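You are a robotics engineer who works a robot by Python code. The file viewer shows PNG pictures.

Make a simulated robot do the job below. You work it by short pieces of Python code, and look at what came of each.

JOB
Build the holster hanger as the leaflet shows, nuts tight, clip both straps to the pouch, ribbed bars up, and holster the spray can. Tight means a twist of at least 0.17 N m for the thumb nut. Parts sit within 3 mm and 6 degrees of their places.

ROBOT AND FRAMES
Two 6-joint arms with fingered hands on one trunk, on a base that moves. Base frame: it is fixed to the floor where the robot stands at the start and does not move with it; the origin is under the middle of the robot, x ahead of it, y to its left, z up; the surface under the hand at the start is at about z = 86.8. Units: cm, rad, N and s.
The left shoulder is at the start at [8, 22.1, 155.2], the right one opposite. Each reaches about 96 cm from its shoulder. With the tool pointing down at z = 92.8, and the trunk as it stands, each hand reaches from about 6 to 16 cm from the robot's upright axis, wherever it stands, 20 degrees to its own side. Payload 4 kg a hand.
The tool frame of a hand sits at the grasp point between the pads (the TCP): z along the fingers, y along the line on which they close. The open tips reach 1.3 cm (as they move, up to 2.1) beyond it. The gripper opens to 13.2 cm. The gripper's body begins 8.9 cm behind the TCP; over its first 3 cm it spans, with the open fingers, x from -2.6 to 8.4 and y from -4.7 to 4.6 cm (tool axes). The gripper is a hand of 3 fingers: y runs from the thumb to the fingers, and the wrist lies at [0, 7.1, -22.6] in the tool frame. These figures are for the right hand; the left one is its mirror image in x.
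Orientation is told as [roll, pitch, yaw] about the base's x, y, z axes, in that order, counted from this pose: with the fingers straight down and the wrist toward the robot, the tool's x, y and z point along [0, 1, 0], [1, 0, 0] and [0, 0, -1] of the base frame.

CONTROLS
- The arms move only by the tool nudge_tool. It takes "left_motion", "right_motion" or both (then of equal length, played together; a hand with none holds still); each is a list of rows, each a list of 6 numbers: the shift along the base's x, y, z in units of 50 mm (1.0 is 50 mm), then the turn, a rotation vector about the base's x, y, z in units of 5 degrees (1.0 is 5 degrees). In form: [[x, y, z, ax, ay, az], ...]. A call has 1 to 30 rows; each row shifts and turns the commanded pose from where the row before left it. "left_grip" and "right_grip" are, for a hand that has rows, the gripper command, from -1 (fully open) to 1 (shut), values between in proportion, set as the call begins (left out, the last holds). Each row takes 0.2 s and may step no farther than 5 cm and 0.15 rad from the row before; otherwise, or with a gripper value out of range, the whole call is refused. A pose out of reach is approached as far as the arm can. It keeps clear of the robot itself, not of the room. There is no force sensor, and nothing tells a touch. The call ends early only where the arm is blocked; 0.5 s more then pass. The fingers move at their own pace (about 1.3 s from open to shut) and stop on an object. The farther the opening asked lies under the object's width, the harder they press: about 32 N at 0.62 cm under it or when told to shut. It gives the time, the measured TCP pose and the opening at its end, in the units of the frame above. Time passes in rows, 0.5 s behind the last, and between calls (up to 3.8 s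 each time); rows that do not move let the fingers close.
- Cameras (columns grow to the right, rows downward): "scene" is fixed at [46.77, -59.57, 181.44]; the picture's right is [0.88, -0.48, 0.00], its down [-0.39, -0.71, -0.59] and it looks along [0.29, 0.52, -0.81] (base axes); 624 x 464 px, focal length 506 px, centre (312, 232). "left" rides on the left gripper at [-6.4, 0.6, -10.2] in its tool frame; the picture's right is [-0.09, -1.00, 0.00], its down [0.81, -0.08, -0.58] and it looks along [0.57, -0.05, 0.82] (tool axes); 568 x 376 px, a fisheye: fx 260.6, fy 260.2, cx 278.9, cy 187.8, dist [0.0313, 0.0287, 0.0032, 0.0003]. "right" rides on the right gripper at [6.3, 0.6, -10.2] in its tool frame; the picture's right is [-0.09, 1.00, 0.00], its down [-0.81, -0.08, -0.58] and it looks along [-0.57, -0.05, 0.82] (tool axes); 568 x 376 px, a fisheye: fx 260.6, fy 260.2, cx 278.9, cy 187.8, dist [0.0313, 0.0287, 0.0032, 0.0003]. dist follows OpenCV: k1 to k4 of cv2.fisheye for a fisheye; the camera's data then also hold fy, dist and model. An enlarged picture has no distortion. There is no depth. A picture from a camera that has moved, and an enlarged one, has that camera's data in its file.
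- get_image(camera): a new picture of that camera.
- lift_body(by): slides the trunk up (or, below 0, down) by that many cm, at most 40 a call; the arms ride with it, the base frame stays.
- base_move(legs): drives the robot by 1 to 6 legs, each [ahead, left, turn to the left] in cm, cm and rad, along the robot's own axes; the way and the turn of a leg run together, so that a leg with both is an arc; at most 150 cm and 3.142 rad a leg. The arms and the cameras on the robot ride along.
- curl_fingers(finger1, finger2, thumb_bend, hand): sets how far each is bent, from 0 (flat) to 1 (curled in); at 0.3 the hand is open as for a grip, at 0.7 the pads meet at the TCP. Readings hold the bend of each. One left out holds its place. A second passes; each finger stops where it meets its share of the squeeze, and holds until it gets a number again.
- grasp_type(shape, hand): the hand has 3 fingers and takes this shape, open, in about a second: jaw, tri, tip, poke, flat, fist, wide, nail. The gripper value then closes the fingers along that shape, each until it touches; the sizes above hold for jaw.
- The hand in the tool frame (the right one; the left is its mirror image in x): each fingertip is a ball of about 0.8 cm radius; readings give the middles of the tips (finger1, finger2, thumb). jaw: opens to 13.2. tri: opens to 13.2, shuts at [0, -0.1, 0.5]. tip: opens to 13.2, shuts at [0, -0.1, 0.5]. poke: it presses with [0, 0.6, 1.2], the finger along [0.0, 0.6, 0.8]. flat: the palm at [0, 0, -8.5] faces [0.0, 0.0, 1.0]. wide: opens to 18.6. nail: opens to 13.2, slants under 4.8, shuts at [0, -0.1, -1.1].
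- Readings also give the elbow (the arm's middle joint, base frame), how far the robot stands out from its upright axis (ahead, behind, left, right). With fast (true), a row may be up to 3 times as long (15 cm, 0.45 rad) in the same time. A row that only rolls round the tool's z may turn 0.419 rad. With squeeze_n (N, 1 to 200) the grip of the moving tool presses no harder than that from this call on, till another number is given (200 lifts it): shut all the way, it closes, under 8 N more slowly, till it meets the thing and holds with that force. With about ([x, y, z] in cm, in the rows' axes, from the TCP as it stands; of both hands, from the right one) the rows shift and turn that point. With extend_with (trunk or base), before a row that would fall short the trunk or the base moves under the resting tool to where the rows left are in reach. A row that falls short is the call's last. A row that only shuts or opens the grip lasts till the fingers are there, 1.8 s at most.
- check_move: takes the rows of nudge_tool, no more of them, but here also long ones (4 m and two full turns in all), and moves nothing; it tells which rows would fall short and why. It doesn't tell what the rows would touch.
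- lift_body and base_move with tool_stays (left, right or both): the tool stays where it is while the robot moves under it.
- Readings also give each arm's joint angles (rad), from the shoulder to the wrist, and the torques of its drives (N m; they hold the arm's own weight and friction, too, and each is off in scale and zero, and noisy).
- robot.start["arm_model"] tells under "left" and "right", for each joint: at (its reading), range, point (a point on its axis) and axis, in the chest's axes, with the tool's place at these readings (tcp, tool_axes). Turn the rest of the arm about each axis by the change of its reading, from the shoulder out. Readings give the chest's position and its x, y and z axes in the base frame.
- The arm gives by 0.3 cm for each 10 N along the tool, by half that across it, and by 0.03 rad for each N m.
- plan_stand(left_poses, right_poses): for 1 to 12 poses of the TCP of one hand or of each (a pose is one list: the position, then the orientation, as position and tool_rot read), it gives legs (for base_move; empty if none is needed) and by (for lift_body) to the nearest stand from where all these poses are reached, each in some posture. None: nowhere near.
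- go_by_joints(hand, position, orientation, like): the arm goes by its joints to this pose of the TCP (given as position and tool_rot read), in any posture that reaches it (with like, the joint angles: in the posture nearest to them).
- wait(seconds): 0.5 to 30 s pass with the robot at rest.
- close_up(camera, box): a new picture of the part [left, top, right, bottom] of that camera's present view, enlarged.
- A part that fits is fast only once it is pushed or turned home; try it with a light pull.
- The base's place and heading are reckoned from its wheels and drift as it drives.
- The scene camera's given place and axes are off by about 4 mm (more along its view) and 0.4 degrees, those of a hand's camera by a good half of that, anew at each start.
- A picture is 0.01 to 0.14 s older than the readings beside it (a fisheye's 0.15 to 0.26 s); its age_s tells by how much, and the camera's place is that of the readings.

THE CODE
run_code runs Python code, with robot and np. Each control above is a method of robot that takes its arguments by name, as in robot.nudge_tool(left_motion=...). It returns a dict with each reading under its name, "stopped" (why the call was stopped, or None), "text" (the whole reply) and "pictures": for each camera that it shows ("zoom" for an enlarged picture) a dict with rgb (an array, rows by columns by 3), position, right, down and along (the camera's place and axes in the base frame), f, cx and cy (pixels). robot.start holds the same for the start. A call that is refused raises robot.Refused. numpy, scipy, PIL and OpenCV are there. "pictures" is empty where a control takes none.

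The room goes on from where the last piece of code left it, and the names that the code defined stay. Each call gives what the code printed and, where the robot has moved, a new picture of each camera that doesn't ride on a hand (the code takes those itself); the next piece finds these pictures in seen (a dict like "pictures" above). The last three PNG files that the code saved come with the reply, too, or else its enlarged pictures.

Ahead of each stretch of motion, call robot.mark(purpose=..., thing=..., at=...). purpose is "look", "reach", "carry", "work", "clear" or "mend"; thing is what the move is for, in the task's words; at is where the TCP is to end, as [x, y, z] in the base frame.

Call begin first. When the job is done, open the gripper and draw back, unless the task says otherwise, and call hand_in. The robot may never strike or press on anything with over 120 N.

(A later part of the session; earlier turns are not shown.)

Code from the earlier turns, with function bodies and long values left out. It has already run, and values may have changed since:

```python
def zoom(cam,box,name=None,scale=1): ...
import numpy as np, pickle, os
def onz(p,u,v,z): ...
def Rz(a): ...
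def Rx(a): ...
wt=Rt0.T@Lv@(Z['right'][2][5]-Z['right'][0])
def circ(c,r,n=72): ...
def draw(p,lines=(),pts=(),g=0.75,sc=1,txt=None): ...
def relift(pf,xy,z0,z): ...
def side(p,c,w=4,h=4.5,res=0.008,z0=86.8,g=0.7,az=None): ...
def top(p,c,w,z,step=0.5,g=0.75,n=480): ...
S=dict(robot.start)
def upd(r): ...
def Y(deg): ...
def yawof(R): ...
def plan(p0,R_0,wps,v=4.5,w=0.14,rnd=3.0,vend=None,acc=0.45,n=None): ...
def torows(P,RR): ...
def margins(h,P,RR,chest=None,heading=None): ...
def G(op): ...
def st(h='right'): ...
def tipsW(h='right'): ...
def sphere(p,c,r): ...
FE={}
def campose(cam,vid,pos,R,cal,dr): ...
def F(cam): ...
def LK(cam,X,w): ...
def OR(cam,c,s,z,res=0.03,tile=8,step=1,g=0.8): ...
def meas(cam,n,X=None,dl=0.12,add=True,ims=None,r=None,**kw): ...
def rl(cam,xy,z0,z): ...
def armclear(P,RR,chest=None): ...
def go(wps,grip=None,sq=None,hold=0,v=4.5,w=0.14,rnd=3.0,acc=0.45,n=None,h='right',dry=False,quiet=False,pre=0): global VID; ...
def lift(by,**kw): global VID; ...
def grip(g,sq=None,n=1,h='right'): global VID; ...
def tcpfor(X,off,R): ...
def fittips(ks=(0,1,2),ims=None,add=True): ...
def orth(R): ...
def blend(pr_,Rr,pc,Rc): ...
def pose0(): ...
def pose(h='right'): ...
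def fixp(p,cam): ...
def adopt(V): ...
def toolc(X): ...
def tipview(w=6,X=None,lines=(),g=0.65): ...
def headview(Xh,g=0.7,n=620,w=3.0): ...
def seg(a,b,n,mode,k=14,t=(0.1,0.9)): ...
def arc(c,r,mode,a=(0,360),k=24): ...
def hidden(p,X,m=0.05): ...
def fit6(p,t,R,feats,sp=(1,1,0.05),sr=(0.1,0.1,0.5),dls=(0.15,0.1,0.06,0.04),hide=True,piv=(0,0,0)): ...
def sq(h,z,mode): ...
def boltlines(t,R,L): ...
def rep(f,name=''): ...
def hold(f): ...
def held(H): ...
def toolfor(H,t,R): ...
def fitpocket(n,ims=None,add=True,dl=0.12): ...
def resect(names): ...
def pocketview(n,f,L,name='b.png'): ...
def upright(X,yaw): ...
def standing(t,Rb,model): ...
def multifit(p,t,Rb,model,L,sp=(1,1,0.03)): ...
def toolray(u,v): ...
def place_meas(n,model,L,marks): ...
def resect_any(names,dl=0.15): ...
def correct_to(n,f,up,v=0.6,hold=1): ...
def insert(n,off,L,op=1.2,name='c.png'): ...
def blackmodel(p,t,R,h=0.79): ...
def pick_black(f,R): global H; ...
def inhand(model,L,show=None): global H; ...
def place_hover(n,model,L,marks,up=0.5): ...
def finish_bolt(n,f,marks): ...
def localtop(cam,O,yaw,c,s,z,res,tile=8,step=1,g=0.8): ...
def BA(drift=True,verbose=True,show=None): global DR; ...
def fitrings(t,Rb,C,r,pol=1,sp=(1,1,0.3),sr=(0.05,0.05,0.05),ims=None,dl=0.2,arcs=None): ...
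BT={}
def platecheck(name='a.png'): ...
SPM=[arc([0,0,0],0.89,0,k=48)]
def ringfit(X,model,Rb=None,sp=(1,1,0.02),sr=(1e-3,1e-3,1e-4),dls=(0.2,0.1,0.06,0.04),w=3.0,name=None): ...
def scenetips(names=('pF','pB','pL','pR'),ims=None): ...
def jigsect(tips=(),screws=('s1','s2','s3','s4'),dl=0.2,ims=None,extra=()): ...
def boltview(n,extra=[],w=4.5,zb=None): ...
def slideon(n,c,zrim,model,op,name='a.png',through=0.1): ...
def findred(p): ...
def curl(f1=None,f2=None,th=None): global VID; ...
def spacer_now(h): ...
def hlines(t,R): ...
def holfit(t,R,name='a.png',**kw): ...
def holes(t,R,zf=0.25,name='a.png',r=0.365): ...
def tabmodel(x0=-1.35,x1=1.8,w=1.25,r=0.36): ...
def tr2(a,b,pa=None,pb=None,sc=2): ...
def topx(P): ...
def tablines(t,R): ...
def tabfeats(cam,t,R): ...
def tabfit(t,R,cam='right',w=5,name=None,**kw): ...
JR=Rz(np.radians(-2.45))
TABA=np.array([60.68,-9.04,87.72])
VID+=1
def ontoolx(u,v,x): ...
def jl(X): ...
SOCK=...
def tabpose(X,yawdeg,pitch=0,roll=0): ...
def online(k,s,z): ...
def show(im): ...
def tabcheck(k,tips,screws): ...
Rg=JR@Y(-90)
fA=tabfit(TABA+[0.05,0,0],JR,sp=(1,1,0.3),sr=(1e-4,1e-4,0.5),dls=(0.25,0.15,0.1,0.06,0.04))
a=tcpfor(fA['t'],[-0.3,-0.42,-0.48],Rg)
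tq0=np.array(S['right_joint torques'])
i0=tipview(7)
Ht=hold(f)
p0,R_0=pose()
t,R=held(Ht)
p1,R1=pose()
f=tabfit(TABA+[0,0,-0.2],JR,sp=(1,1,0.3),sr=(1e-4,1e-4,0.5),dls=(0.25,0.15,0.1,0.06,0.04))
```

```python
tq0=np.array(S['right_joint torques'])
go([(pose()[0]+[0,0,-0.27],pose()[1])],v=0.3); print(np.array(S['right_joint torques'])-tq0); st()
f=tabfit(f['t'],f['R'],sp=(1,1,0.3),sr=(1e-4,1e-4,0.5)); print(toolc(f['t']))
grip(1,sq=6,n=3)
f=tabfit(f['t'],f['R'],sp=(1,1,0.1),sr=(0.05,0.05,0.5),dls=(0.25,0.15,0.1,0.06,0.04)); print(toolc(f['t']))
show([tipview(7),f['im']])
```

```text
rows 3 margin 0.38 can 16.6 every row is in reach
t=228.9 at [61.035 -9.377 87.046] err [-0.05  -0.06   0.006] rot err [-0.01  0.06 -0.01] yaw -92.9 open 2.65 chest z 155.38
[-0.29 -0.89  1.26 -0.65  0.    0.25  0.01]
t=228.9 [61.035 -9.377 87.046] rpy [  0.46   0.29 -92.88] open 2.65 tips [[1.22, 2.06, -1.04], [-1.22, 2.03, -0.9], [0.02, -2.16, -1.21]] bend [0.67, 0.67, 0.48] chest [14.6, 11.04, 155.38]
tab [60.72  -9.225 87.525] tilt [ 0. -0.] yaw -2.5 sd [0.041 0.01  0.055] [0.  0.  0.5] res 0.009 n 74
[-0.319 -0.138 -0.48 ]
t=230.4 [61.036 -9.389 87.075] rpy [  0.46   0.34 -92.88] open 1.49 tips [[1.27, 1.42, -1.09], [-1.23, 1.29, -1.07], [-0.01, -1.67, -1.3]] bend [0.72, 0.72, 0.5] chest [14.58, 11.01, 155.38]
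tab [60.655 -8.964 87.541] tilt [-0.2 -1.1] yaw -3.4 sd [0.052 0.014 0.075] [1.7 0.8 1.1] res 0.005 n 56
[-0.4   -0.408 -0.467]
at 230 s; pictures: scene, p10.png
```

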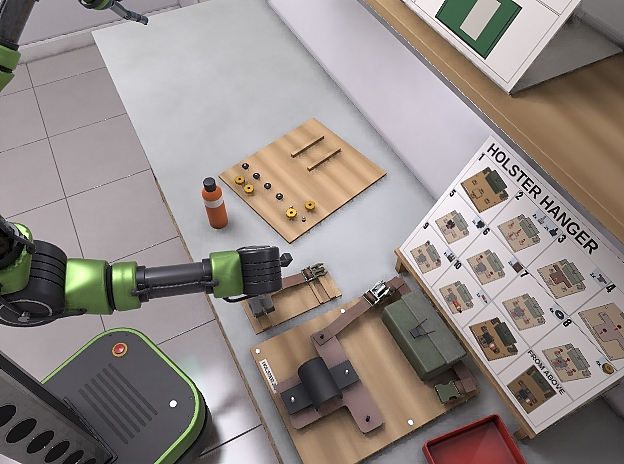

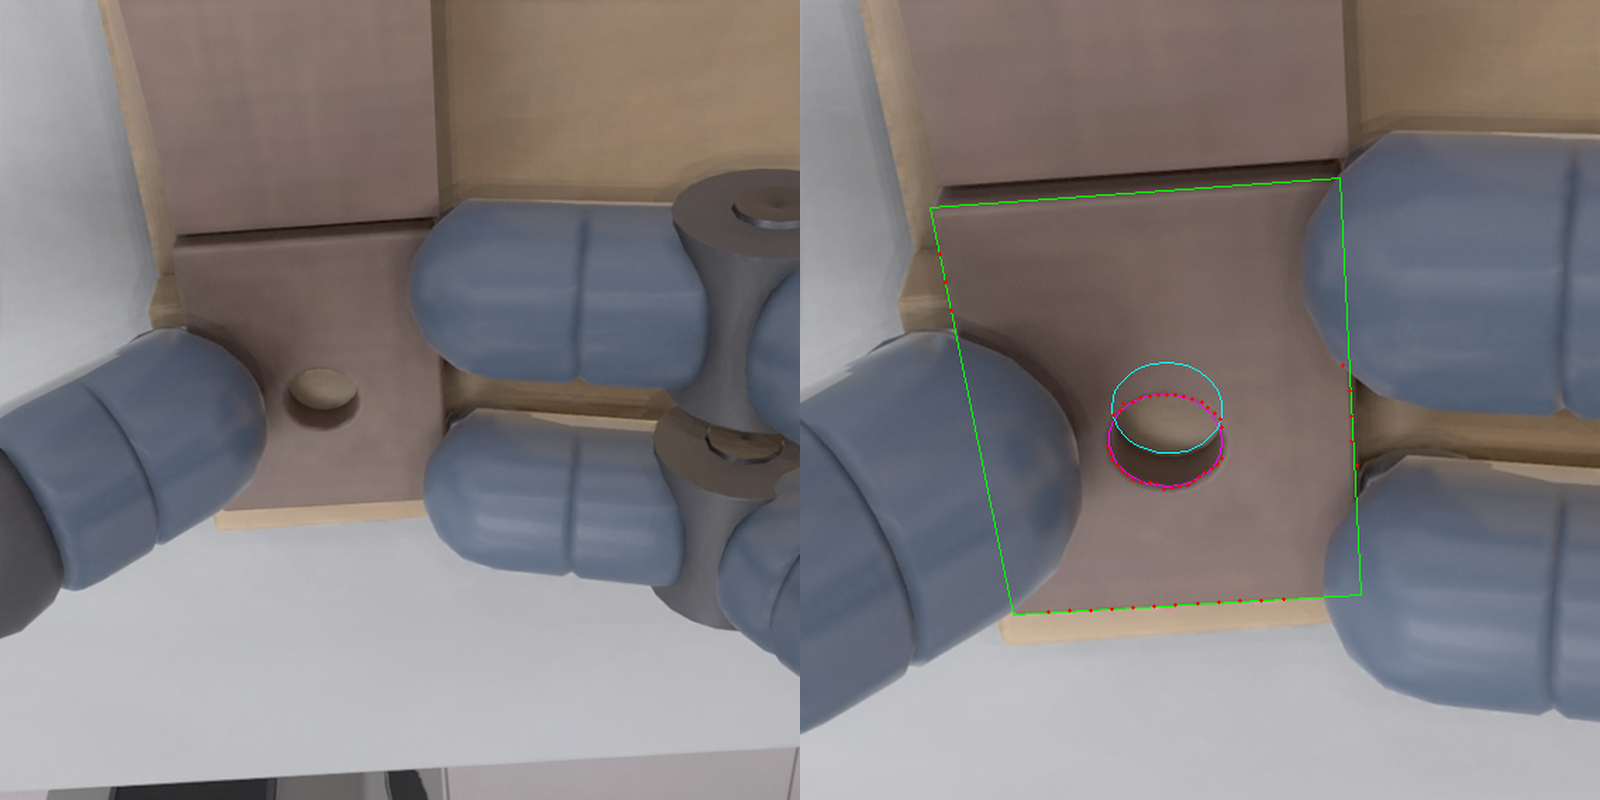

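```python
robot.mark(purpose='carry',thing='strap end tab',at=[68.0,-42.0,88.5])
Ht=hold(f); p0,R_0=pose(); go([(p0+[0.8,0,3.0],R_0)],v=1.0); st()
t,R=held(Ht); f=tabfit(t,R,sp=(0.15,0.15,0.1),sr=(0.03,0.03,0.5)); print(toolc(f['t'])); Ht=hold(f)
show([tipview(7),f['im']])
yR=np.degrees(SOCK['R'][1])
wp=[tabpose([65.5,-9.5,96.5],-2,-6),tabpose([69.5,-10.2,102],-4,-13),tabpose([71.5,-14,107],-8,-18),tabpose([72,-36,107],yR,-14),tabpose(online('R',13.3,106.5),yR,-14)]
o=go(wp,v=2.4,rnd=[4,4,5,6],dry=True); print(o[2].round(2))
```

```text
rows 5 margin 0.32 can 16.7 every row is in reach
t=231.9 at [61.86  -9.314 89.937] err [ 0.024  0.074 -0.138] rot err [-0.07 -0.02  0.04] yaw -92.9 open 1.39 chest z 155.38
t=231.9 [61.86  -9.314 89.937] rpy [  0.46   0.29 -92.88] open 1.39 tips [[1.28, 1.36, -1.1], [-1.23, 1.29, -1.07], [0.02, -1.7, -1.16]] bend [0.72, 0.72, 0.5] chest [14.6, 11.05, 155.38]
tab [61.513 -8.838 90.445] tilt [-0.4 -1.4] yaw -4.1 sd [0.049 0.013 0.071] [1.3 0.8 1.1] res 0.004 n 53
[-0.367 -0.46  -0.508]
rows 25 margin 0.02 can 16.6 every row is in reach
[0.33 0.32 0.29 0.26 0.23 0.23 0.23 0.23 0.22 0.2  0.19 0.15 0.12 0.09 0.07 0.05 0.04 0.02 0.02 0.03 0.04 0.07 0.11 0.16 0.2  0.23]
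at 232 s; pictures: scene, p11.png
```

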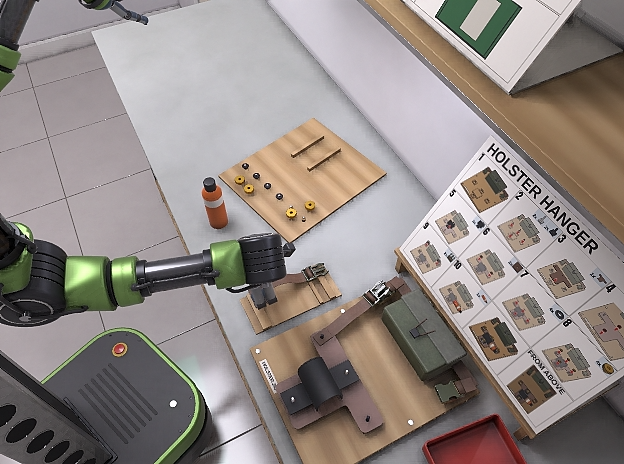

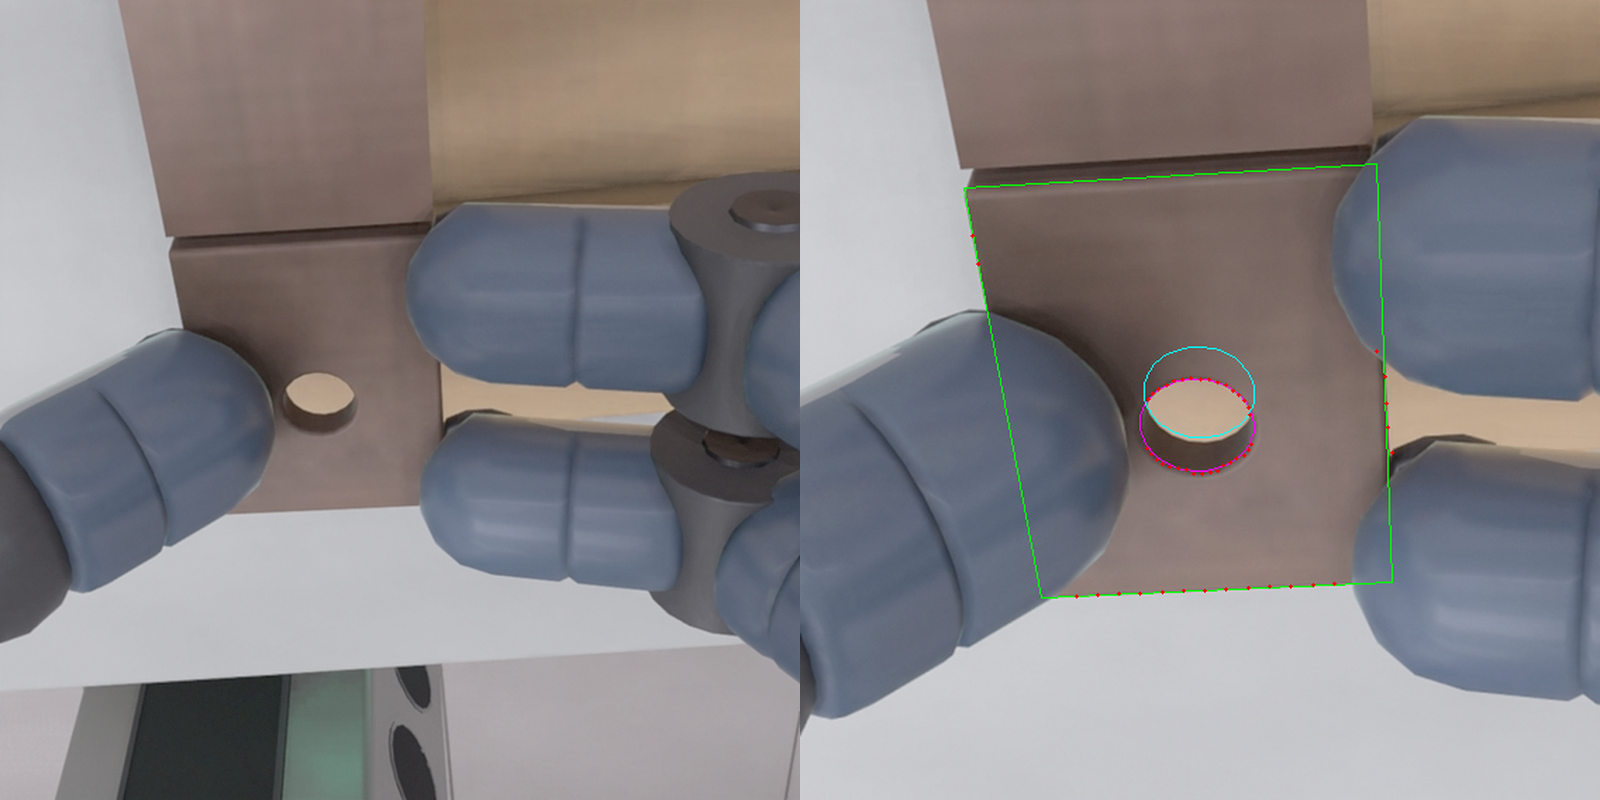

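```python
go(wp,v=2.4,rnd=[4,4,5,6],hold=2); st()
t,R=held(Ht)
show([draw(LK('scene',[85,-45.5,95],18),g=0.65),draw(F('right'))])
```

```text
rows 27 margin 0.02 can 16.6 every row is in reach
t=237.9 at [ 81.274 -45.335 106.146] err [ 0.059 -0.098  0.061] rot err [0.03 0.   0.18] yaw -100.9 open 1.4 chest z 155.48
t=237.9 [ 81.274 -45.335 106.146] rpy [  12.95    0.29 -100.9 ] open 1.4 tips [[1.28, 1.36, -1.1], [-1.23, 1.29, -1.07], [0.02, -1.7, -1.16]] bend [0.72, 0.72, 0.5] chest [14.82, 10.98, 155.48]
at 238 s; pictures: scene, p0.png
```

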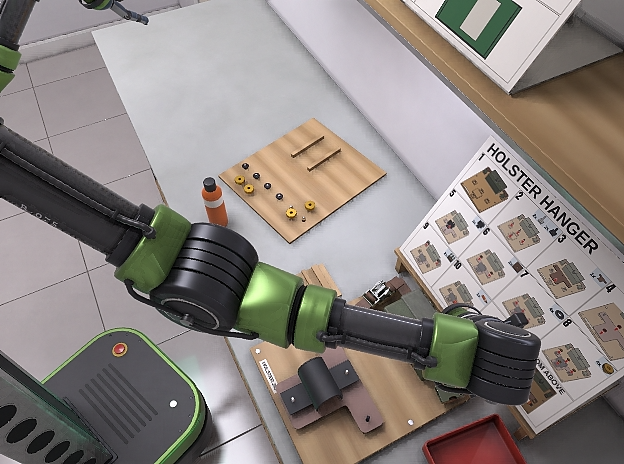

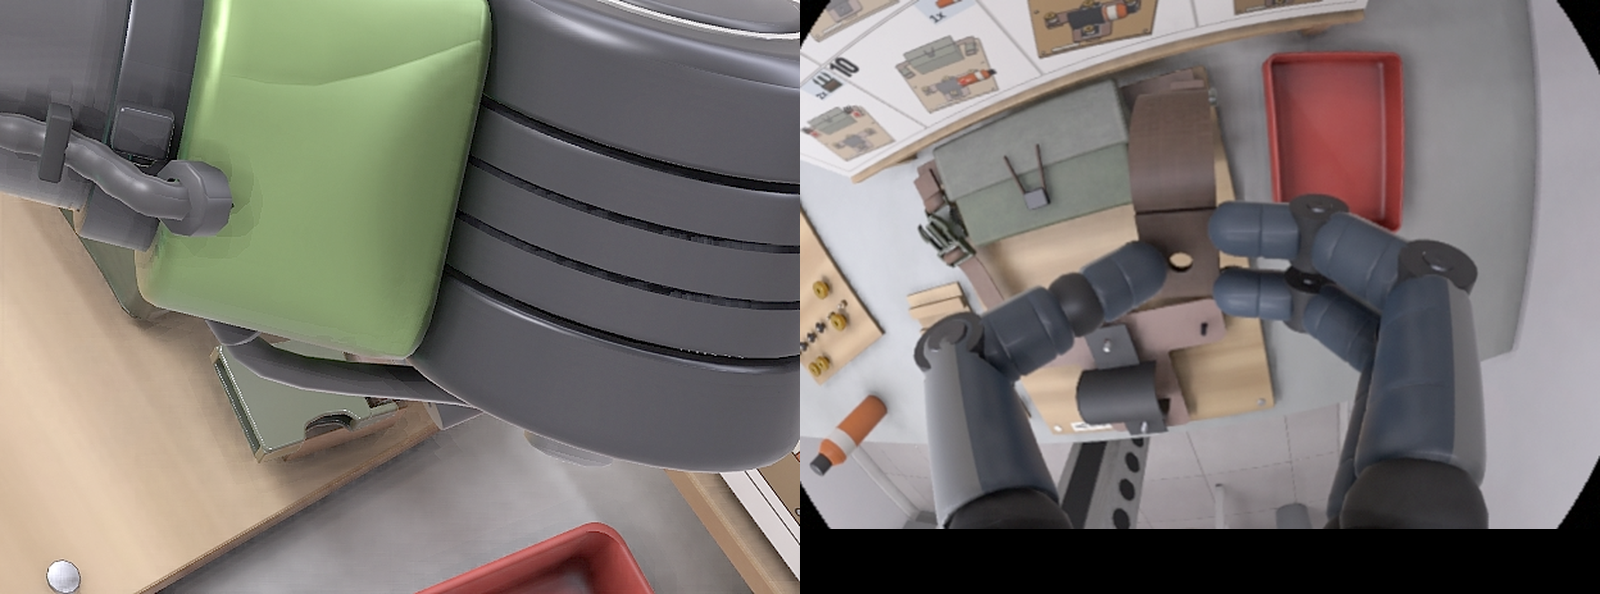

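```python
ph=fixp(zoom('right',[215,40,335,160]),'right'); show(draw(ph,[np.array([online('R',s,z) for s in np.linspace(12,21,10)]) for z in(90,97)],sc=1.6,g=0.65))
print(online('R',19.2,97), held(Ht)[0])
```

```text
[ 86.602 -45.969  97.   ] [ 80.897 -44.796 106.562]
at 240 s; pictures: p1.png
```

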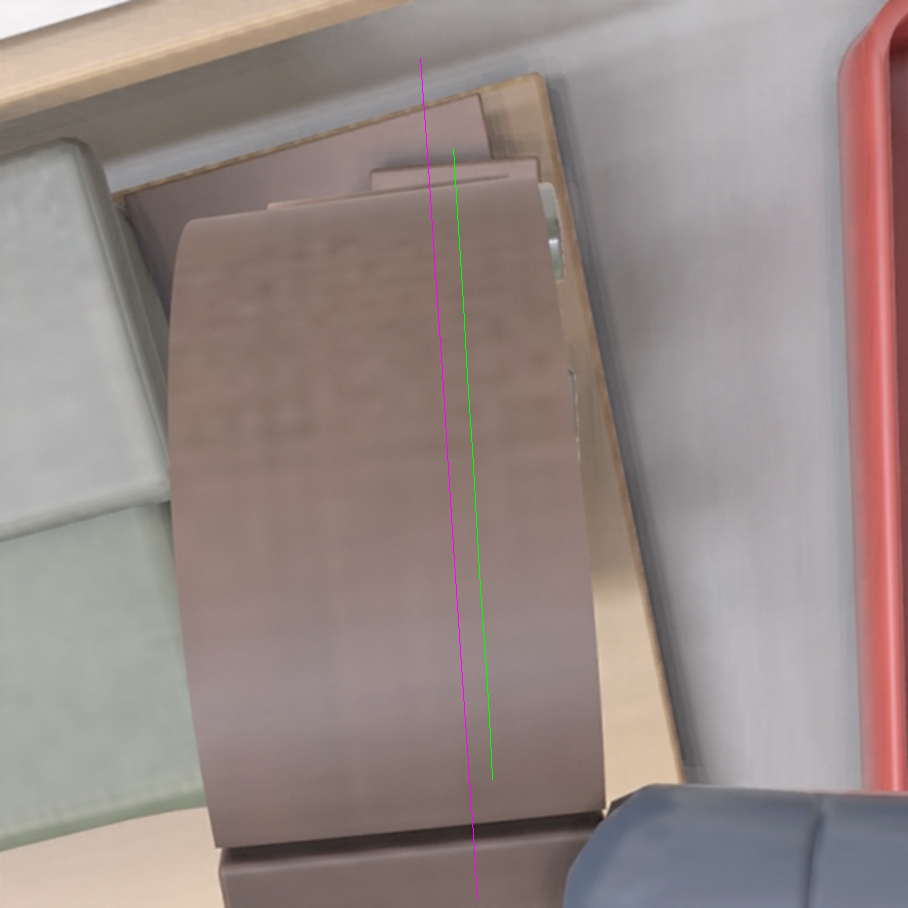

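```python
Q=Rz(SOCK['R'][1]); X=onz(ph,560/1.6,235/1.6,98.5); l=Q.T@(X-BT['pR']); print(l, 'centre offset',l[1]+1.61)
dy=-(l[1]+1.61)*0.8; 
def onR(s,z,d=0): return online('R',s,z)+Q@[0,d,0]
wp=[tabpose(onR(12.0,102.6,dy),yR,-11),tabpose(onR(7.6,99.3,dy*0.6),yR,-7),tabpose(onR(4.4,96.6,dy*0.3),yR,-4),tabpose(onR(1.0,93.2),yR,-1),tabpose(onR(0,92.6),yR,0)]
o=go(wp,v=1.6,rnd=[3,3,2,0.8],dry=True)
for P_,R_ in wp+[tabpose(onR(0,88.9),yR,0)]:
    W=P_+R_@wt; sh=np.array(S['chest position'])+Rz(0.344)@[7.41,-22.08,0]; print(np.linalg.norm(W-sh).round(1),end=' ')
```

```text
[19.161 -1.333  8.439] centre offset 0.27650467011381297
rows 15 margin 0.22 can 40.5 every row is in reach
70.6 69.9 69.7 70.0 70.0 72.2
at 240 s; pictures: scene
```

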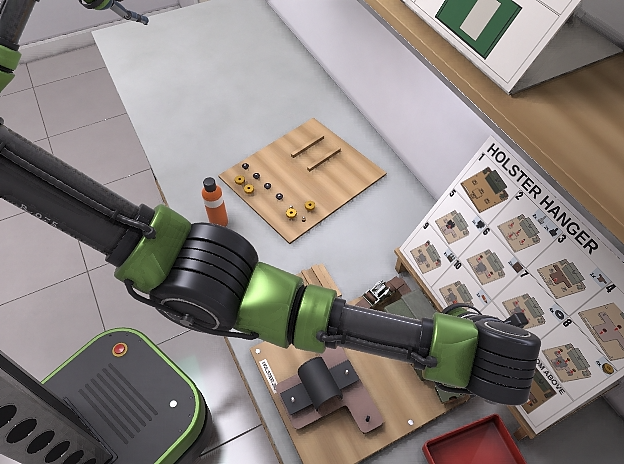

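```python
lift(-2.9)
wp=[tabpose(onR(12.0,102.4,dy),yR,-11),tabpose(onR(7.6,99.3,dy*0.6),yR,-7),tabpose(onR(4.4,96.6,dy*0.3),yR,-4),tabpose(onR(1.0,92.9),yR,-1),tabpose(onR(0,91.8),yR,0),tabpose(onR(0,91.1),yR,0)]
go(wp,v=[1.6,1.6,1.6,1.5,1.0,0.5],rnd=[1,3,2,1,0.5],hold=1); st()
ims=[]; jigsect(tips=('pL','pB','pF'),screws=('s2','s3','s4'),ims=ims)
t,R=held(Ht); f=tabfit(t,R,sp=(0.1,0.1,0.05),sr=(0.03,0.03,0.5)); print(toolc(f['t']),'hole-tip',f['t']-BT['pR'])
show([f['im'],draw(LK('scene',f['t'],7),tablines(f['t'],f['R'])+[circ(BT['pR'],0.199)],g=0.6,sc=2),draw(LK('scene',[82,-45,90],10),g=0.6)]+ims)
```

```text
t=241.1 [ 81.211 -45.296 103.327] rpy [  12.95    0.29 -100.9 ] open 1.34 tips [[1.28, 1.36, -1.1], [-1.13, 1.33, -1.06], [0.02, -1.69, -1.2]] bend [0.72, 0.72, 0.5] chest [14.71, 10.73, 152.77]
rows 17 margin 0.15 can 38.5 every row is in reach
t=244.9 at [ 68.113 -42.413  90.549] err [-0.003 -0.068 -0.032] rot err [-0.43  0.08 -0.19] yaw -101.4 open 1.22 chest z 152.77
t=244.9 [ 68.113 -42.413  90.549] rpy [  -1.03    0.11 -101.24] open 1.22 tips [[1.22, 1.19, -1.04], [-1.2, 1.17, -1.16], [0.01, -1.67, -1.07]] bend [0.73, 0.73, 0.51] chest [14.7, 10.73, 152.77]
   pL [0.003 0.029] res 0.001
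   pB [-0.005 -0.014] res 0.001
   pF [ 0.006 -0.007] res 0.002
jigsect [-0.005  0.04  -0.057] [-0.08  0.02  0.03] res [0.016 0.012 0.004]
tab [ 67.922 -41.794  91.013] tilt [-1.3  0.4] yaw -13.5 sd [0.031 0.015 0.043] [1.4 0.8 1.1] res 0.007 n 49
[-0.305 -0.532 -0.516] hole-tip [0.069 0.035 0.952]
at 245 s; pictures: scene, p2.png
```

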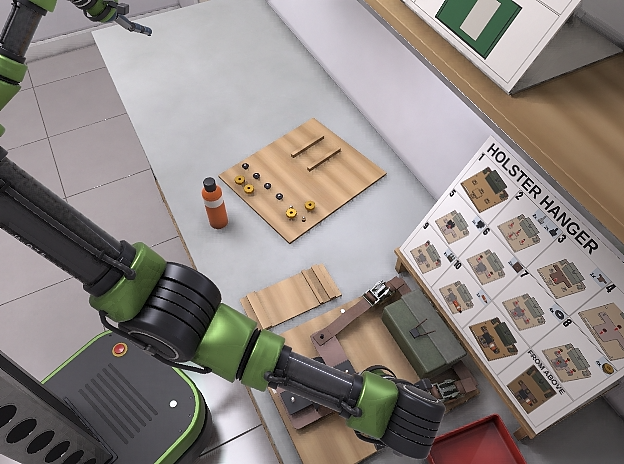

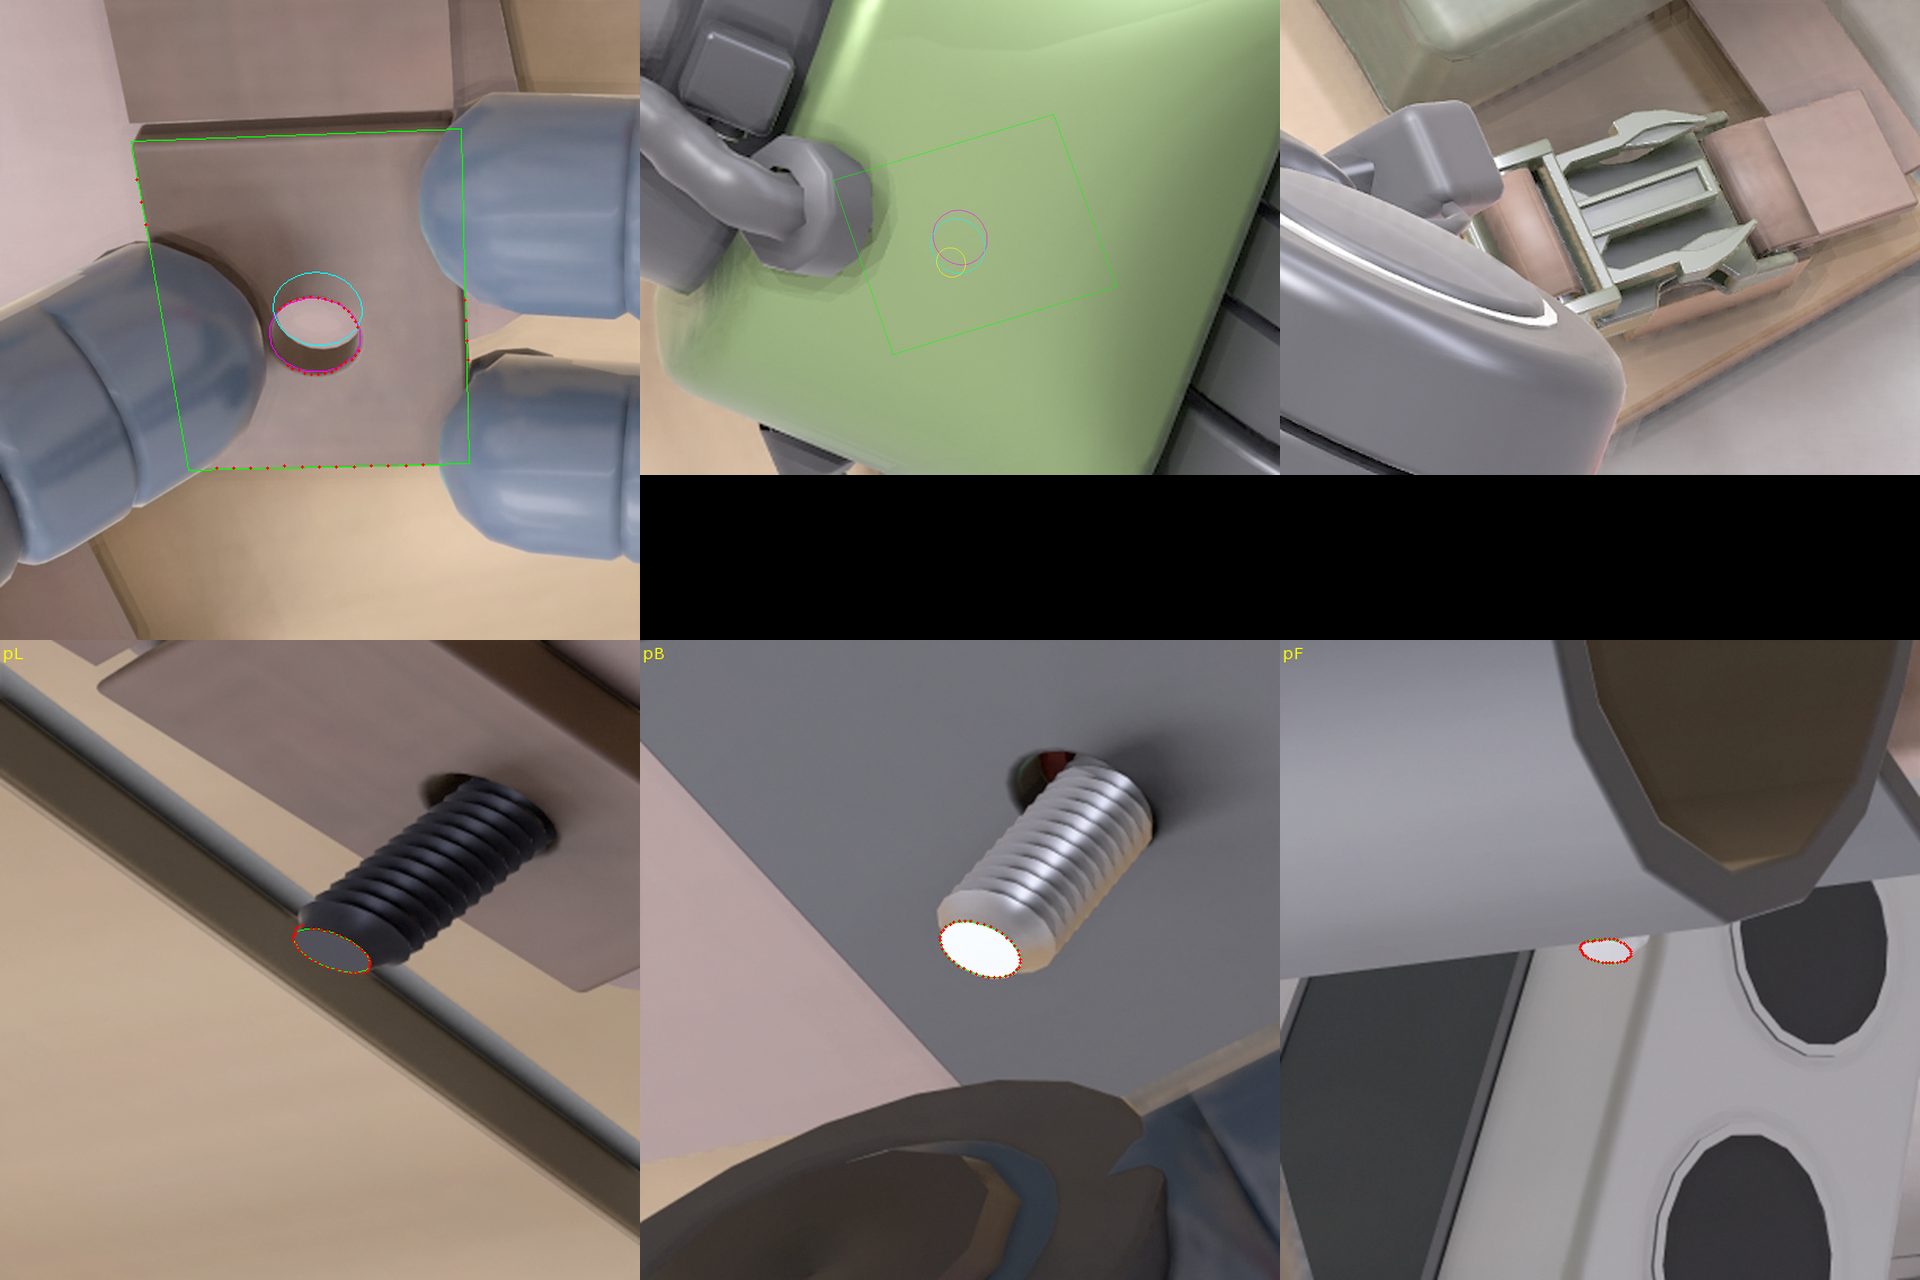

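```python
Ht=hold(f)
go([(pose()[0]+[-0.05,-0.03,-0.48],pose()[1])],v=0.4,hold=1)
jigsect(tips=('pL','pB'),screws=()); t,R=held(Ht); print('hole-tip',t-BT['pR'])
show(draw(LK('right',t,3),tablines(t,R)+[circ(BT['pR'],0.199)],g=0.6,sc=1.4))
```

```text
rows 4 margin 0.2 can 38.5 every row is in reach
t=245.9 at [ 68.081 -42.286  90.119] err [0.023 0.117 0.107] rot err [ 0.12  0.02 -0.03] yaw -101.3 open 1.27 chest z 152.77
   pL [ 0.043 -0.046] res 0.008
   pB [-0.054  0.041] res 0.005
jigsect [ 0.01  -0.026 -0.013] [0.12 0.01 0.2 ] res [0.041 0.045]
hole-tip [0.051 0.094 0.569]
at 246 s; pictures: scene, p3.png
```

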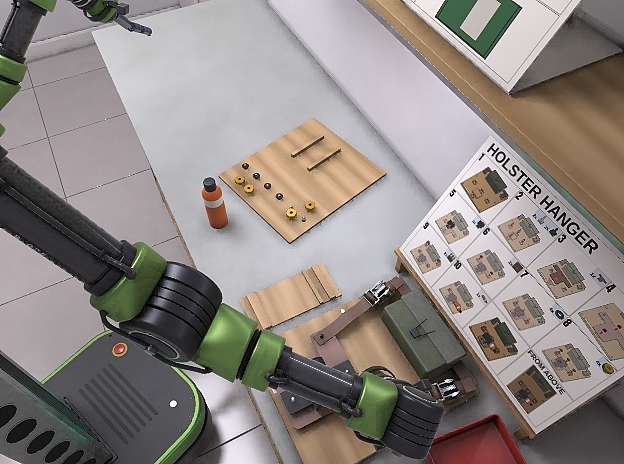

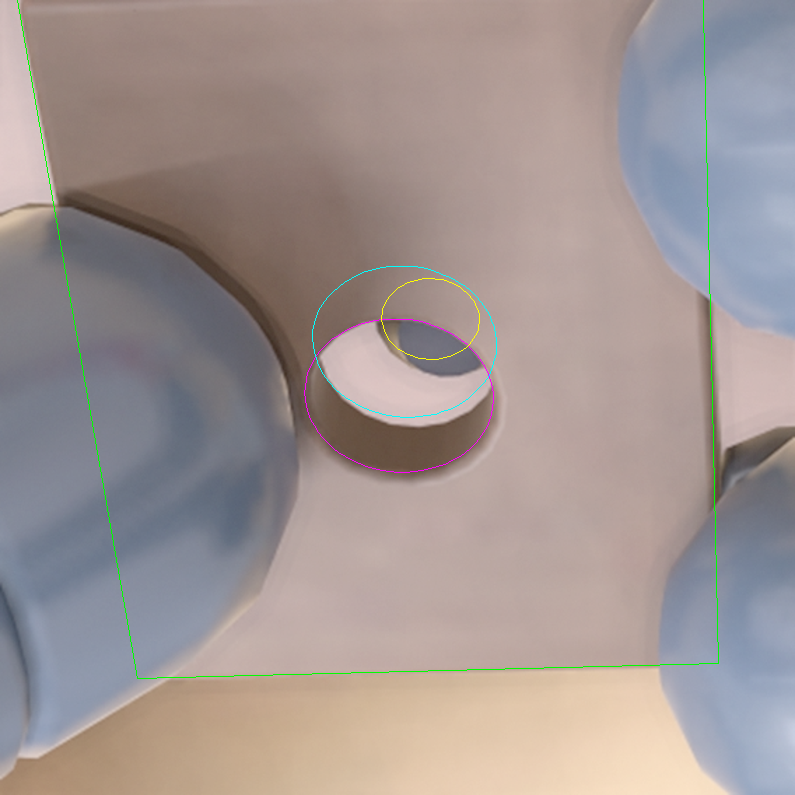

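```python
a=pose()[0]+[-0.07,-0.15,-0.05]
go([(a,pose()[1]),(a+[0,0,-0.7],pose()[1])],v=[0.12,0.35],rnd=0.03,hold=1)
t,R=held(Ht); print('hole-tip',t-BT['pR']); st()
show(draw(LK('right',t,3),tablines(t,R)+[circ(BT['pR'],0.199)],g=0.6,sc=1.4))
```

```text
rows 7 margin 0.21 can 38.7 every row is in reach
t=247.8 at [ 68.062 -42.499  89.317] err [ 0.041 -0.037 -0.039] rot err [-0.11 -0.03 -0.12] yaw -101.3 open 1.24 chest z 152.76
hole-tip [ 0.023 -0.092 -0.221]
t=247.8 [ 68.062 -42.499  89.317] rpy [  -1.03    0.11 -101.24] open 1.24 tips [[1.22, 1.19, -1.04], [-1.2, 1.17, -1.16], [-0.03, -1.68, -1.14]] bend [0.72, 0.73, 0.51] chest [14.69, 10.75, 152.76]
at 248 s; pictures: scene, p4.png
```

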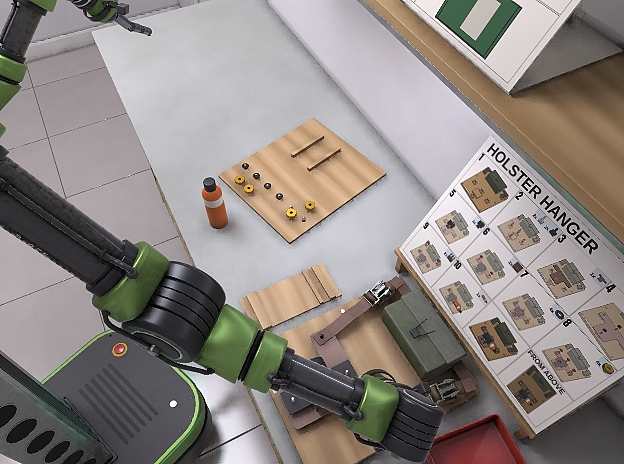

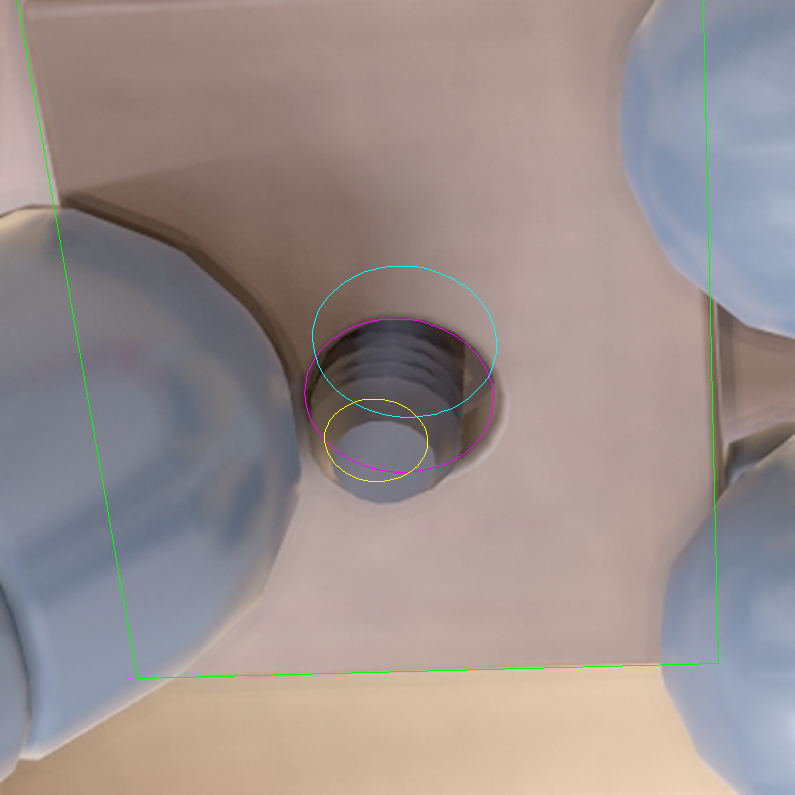

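```python
tq0=np.array(S['right_joint torques'])
go([(pose()[0]+[0,0.03,-0.78],pose()[1])],v=0.5); print(np.array(S['right_joint torques'])-tq0)
robot.mark(purpose='clear',thing='strap end tab',at=(pose()[0]+[0,0,4]).round(1).tolist())
grip(G(3.4),sq=200)
show([tipview(7),draw(LK('scene',[82,-45,90],10),g=0.6)])
show([draw(LK('scene',FE[k],4.5),g=0.55,txt=k) for k in('w1','w2','w3','w4','n2','n3')])
print({k:FE[k] for k in FE if k[0] in 'wn'})
```

```text
rows 4 margin 0.24 can 39.2 every row is in reach
t=251.2 at [ 68.034 -42.36   88.661] err [-0.028  0.109  0.124] rot err [ 0.02 -0.01 -0.01] yaw -101.3 open 0.51 chest z 152.7
[ 1.02  0.11  0.45 -1.04 -0.57  0.44  0.17]
t=252.6 [ 68.079 -42.554  88.478] rpy [  -1.03    0.11 -101.24] open 3.46 tips [[1.22, 2.55, -1.1], [-1.21, 2.51, -1.08], [-0.02, -2.62, -1.18]] bend [0.64, 0.64, 0.48] chest [14.67, 10.88, 152.79]
{'n1': array([72.227, 22.509, 88.336]), 'n2': array([72.896, 18.676, 88.335]), 'w1': array([75.56 , 26.396, 87.755]), 'w2': array([76.509, 21.993, 87.755]), 'w3': array([77.457, 17.59 , 87.755]), 'w4': array([78.407, 13.188, 87.755]), 'n3': array([78.347,  6.883, 88.336]), 'n4': array([83.36 ,  6.752, 88.337])}
at 253 s; pictures: scene, p5.png, p6.png
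```

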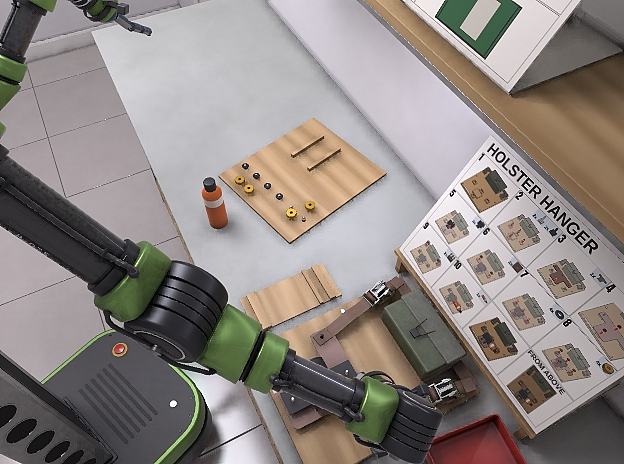

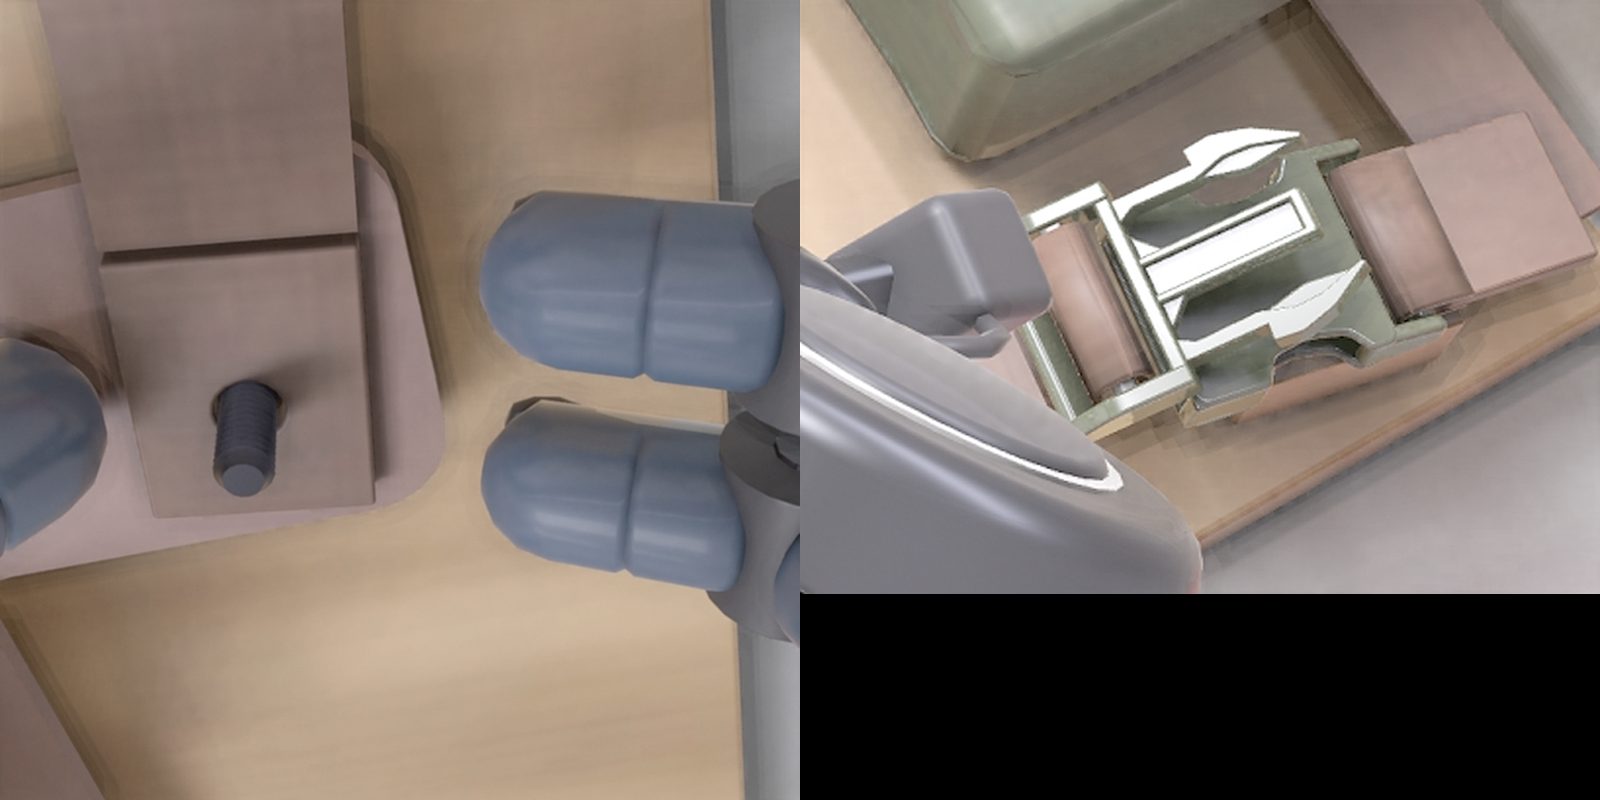

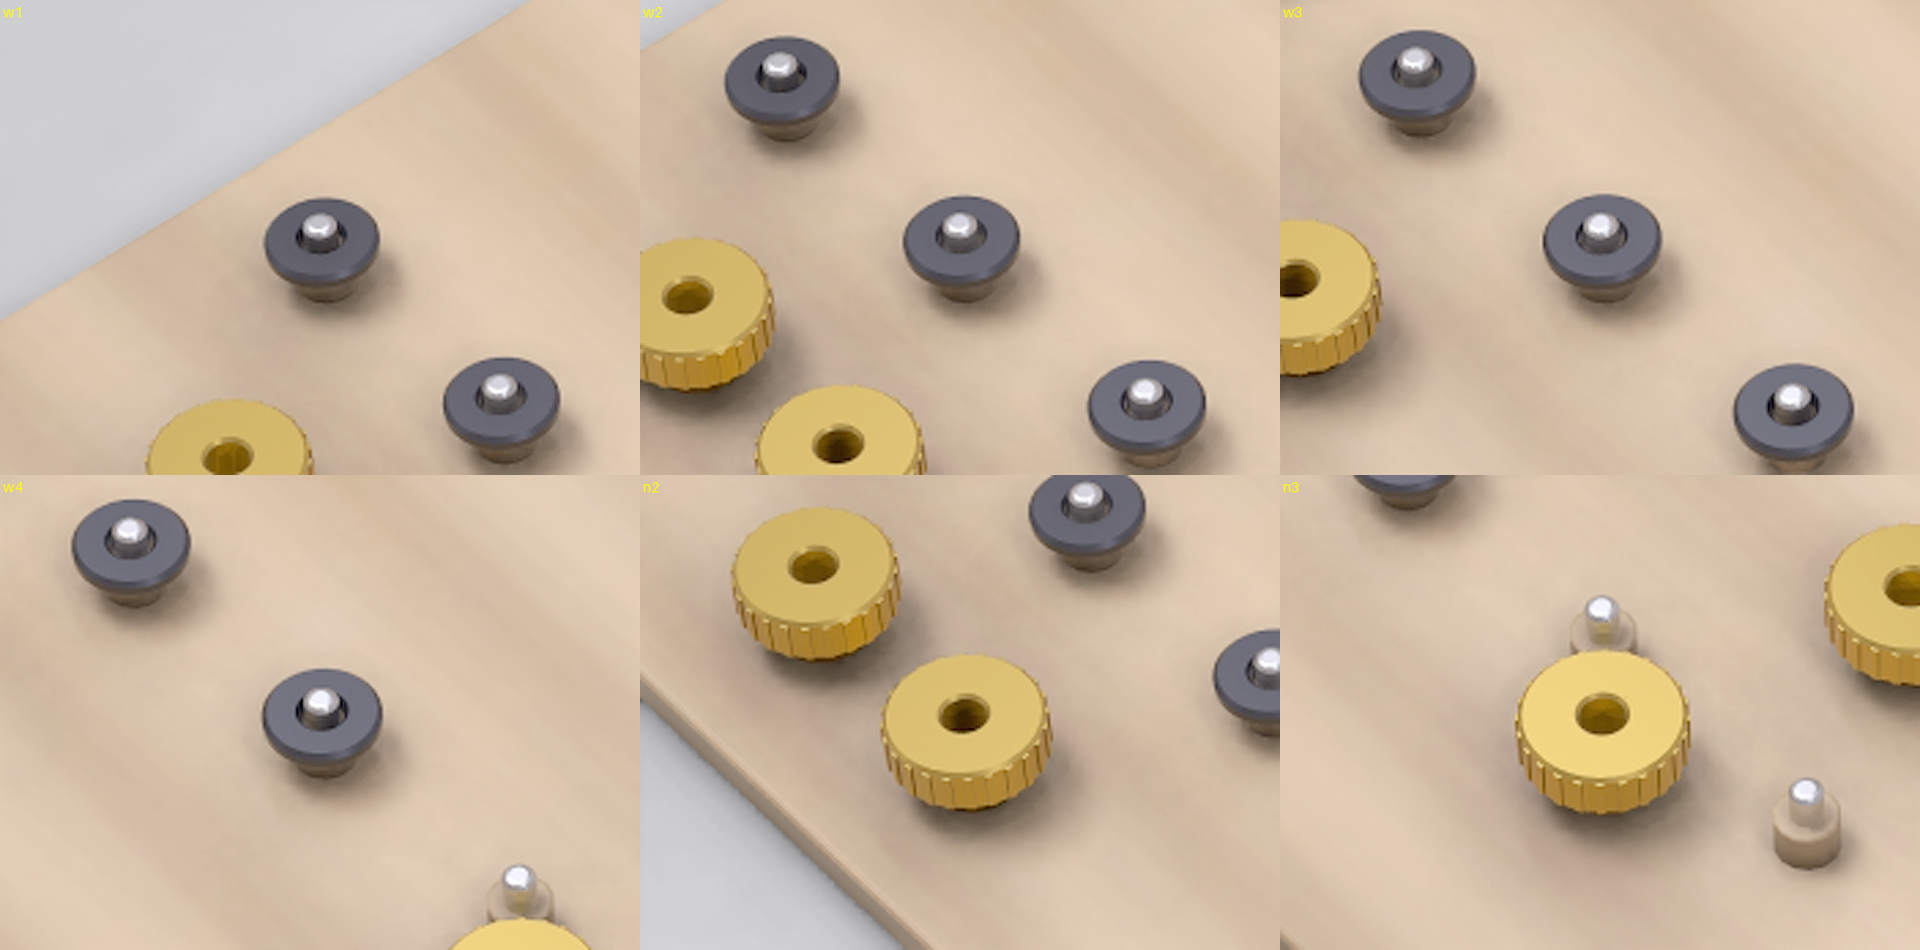

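```python
print([(a[0][0],a[2],len(a[0])) for a in SPM])
lift(2.8)
RW=Y(-95); WOFF=np.array([0,0.2,0.55])
Xw=FE['w4']; a=tcpfor(Xw,WOFF,RW)
robot.mark(purpose='reach',thing='washer',at=a.round(1).tolist())
p0,R_0=pose()
go([(np.r_[p0[0]+1,p0[1]+2,96.0],R_0),(np.r_[74,-15,96.0],Y(-100)),(np.r_[a[:2],93.0],RW)],rnd=[3,8],v=[2.5,4.6,4.6])
upd(robot.grasp_type(shape='tri',hand='right')); VID+=1
go([(a+[0,0,1.7],RW)],grip=G(2.5),sq=200,n=6,hold=2); st()
show([tipview(7,X=Xw+[0,0,0.5]),draw(LK('scene',[72,-33,89],26),g=0.7,sc=1.5)])
```

```text
[(array([0.89, 0.  , 0.  ]), 0, 48)]
t=253.7 [ 67.934 -42.41   91.25 ] rpy [  -1.03    0.11 -101.24] open 3.41 tips [[1.22, 2.55, -1.1], [-1.21, 2.51, -1.08], [-0.02, -2.62, -1.18]] bend [0.64, 0.64, 0.48] chest [14.63, 10.92, 155.34]
rows 16 margin 0.1 can 8.7 every row is in reach
t=258.2 at [78.545 13.3   93.053] err [ 0.121 -0.087  0.053] rot err [ 0.21 -0.03 -0.12] yaw -95.1 open 3.41 chest z 155.59
rows 8 margin 0.72 can 8.3 every row is in reach
t=261.4 at [78.47  13.532 90.085] err [0.046 0.144 0.08 ] rot err [0.09 0.03 0.17] yaw -94.8 open 2.43 chest z 155.59
t=261.4 [78.47  13.532 90.085] rpy [  0.     0.06 -94.88] open 2.43 tips [[1.17, 1.72, 0.39], [-1.16, 1.7, 0.36], [0.02, -1.71, 0.19]] bend [0.65, 0.65, 0.63] chest [14.74, 11.1, 155.59]
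at 261 s; pictures: scene, p7.png
```

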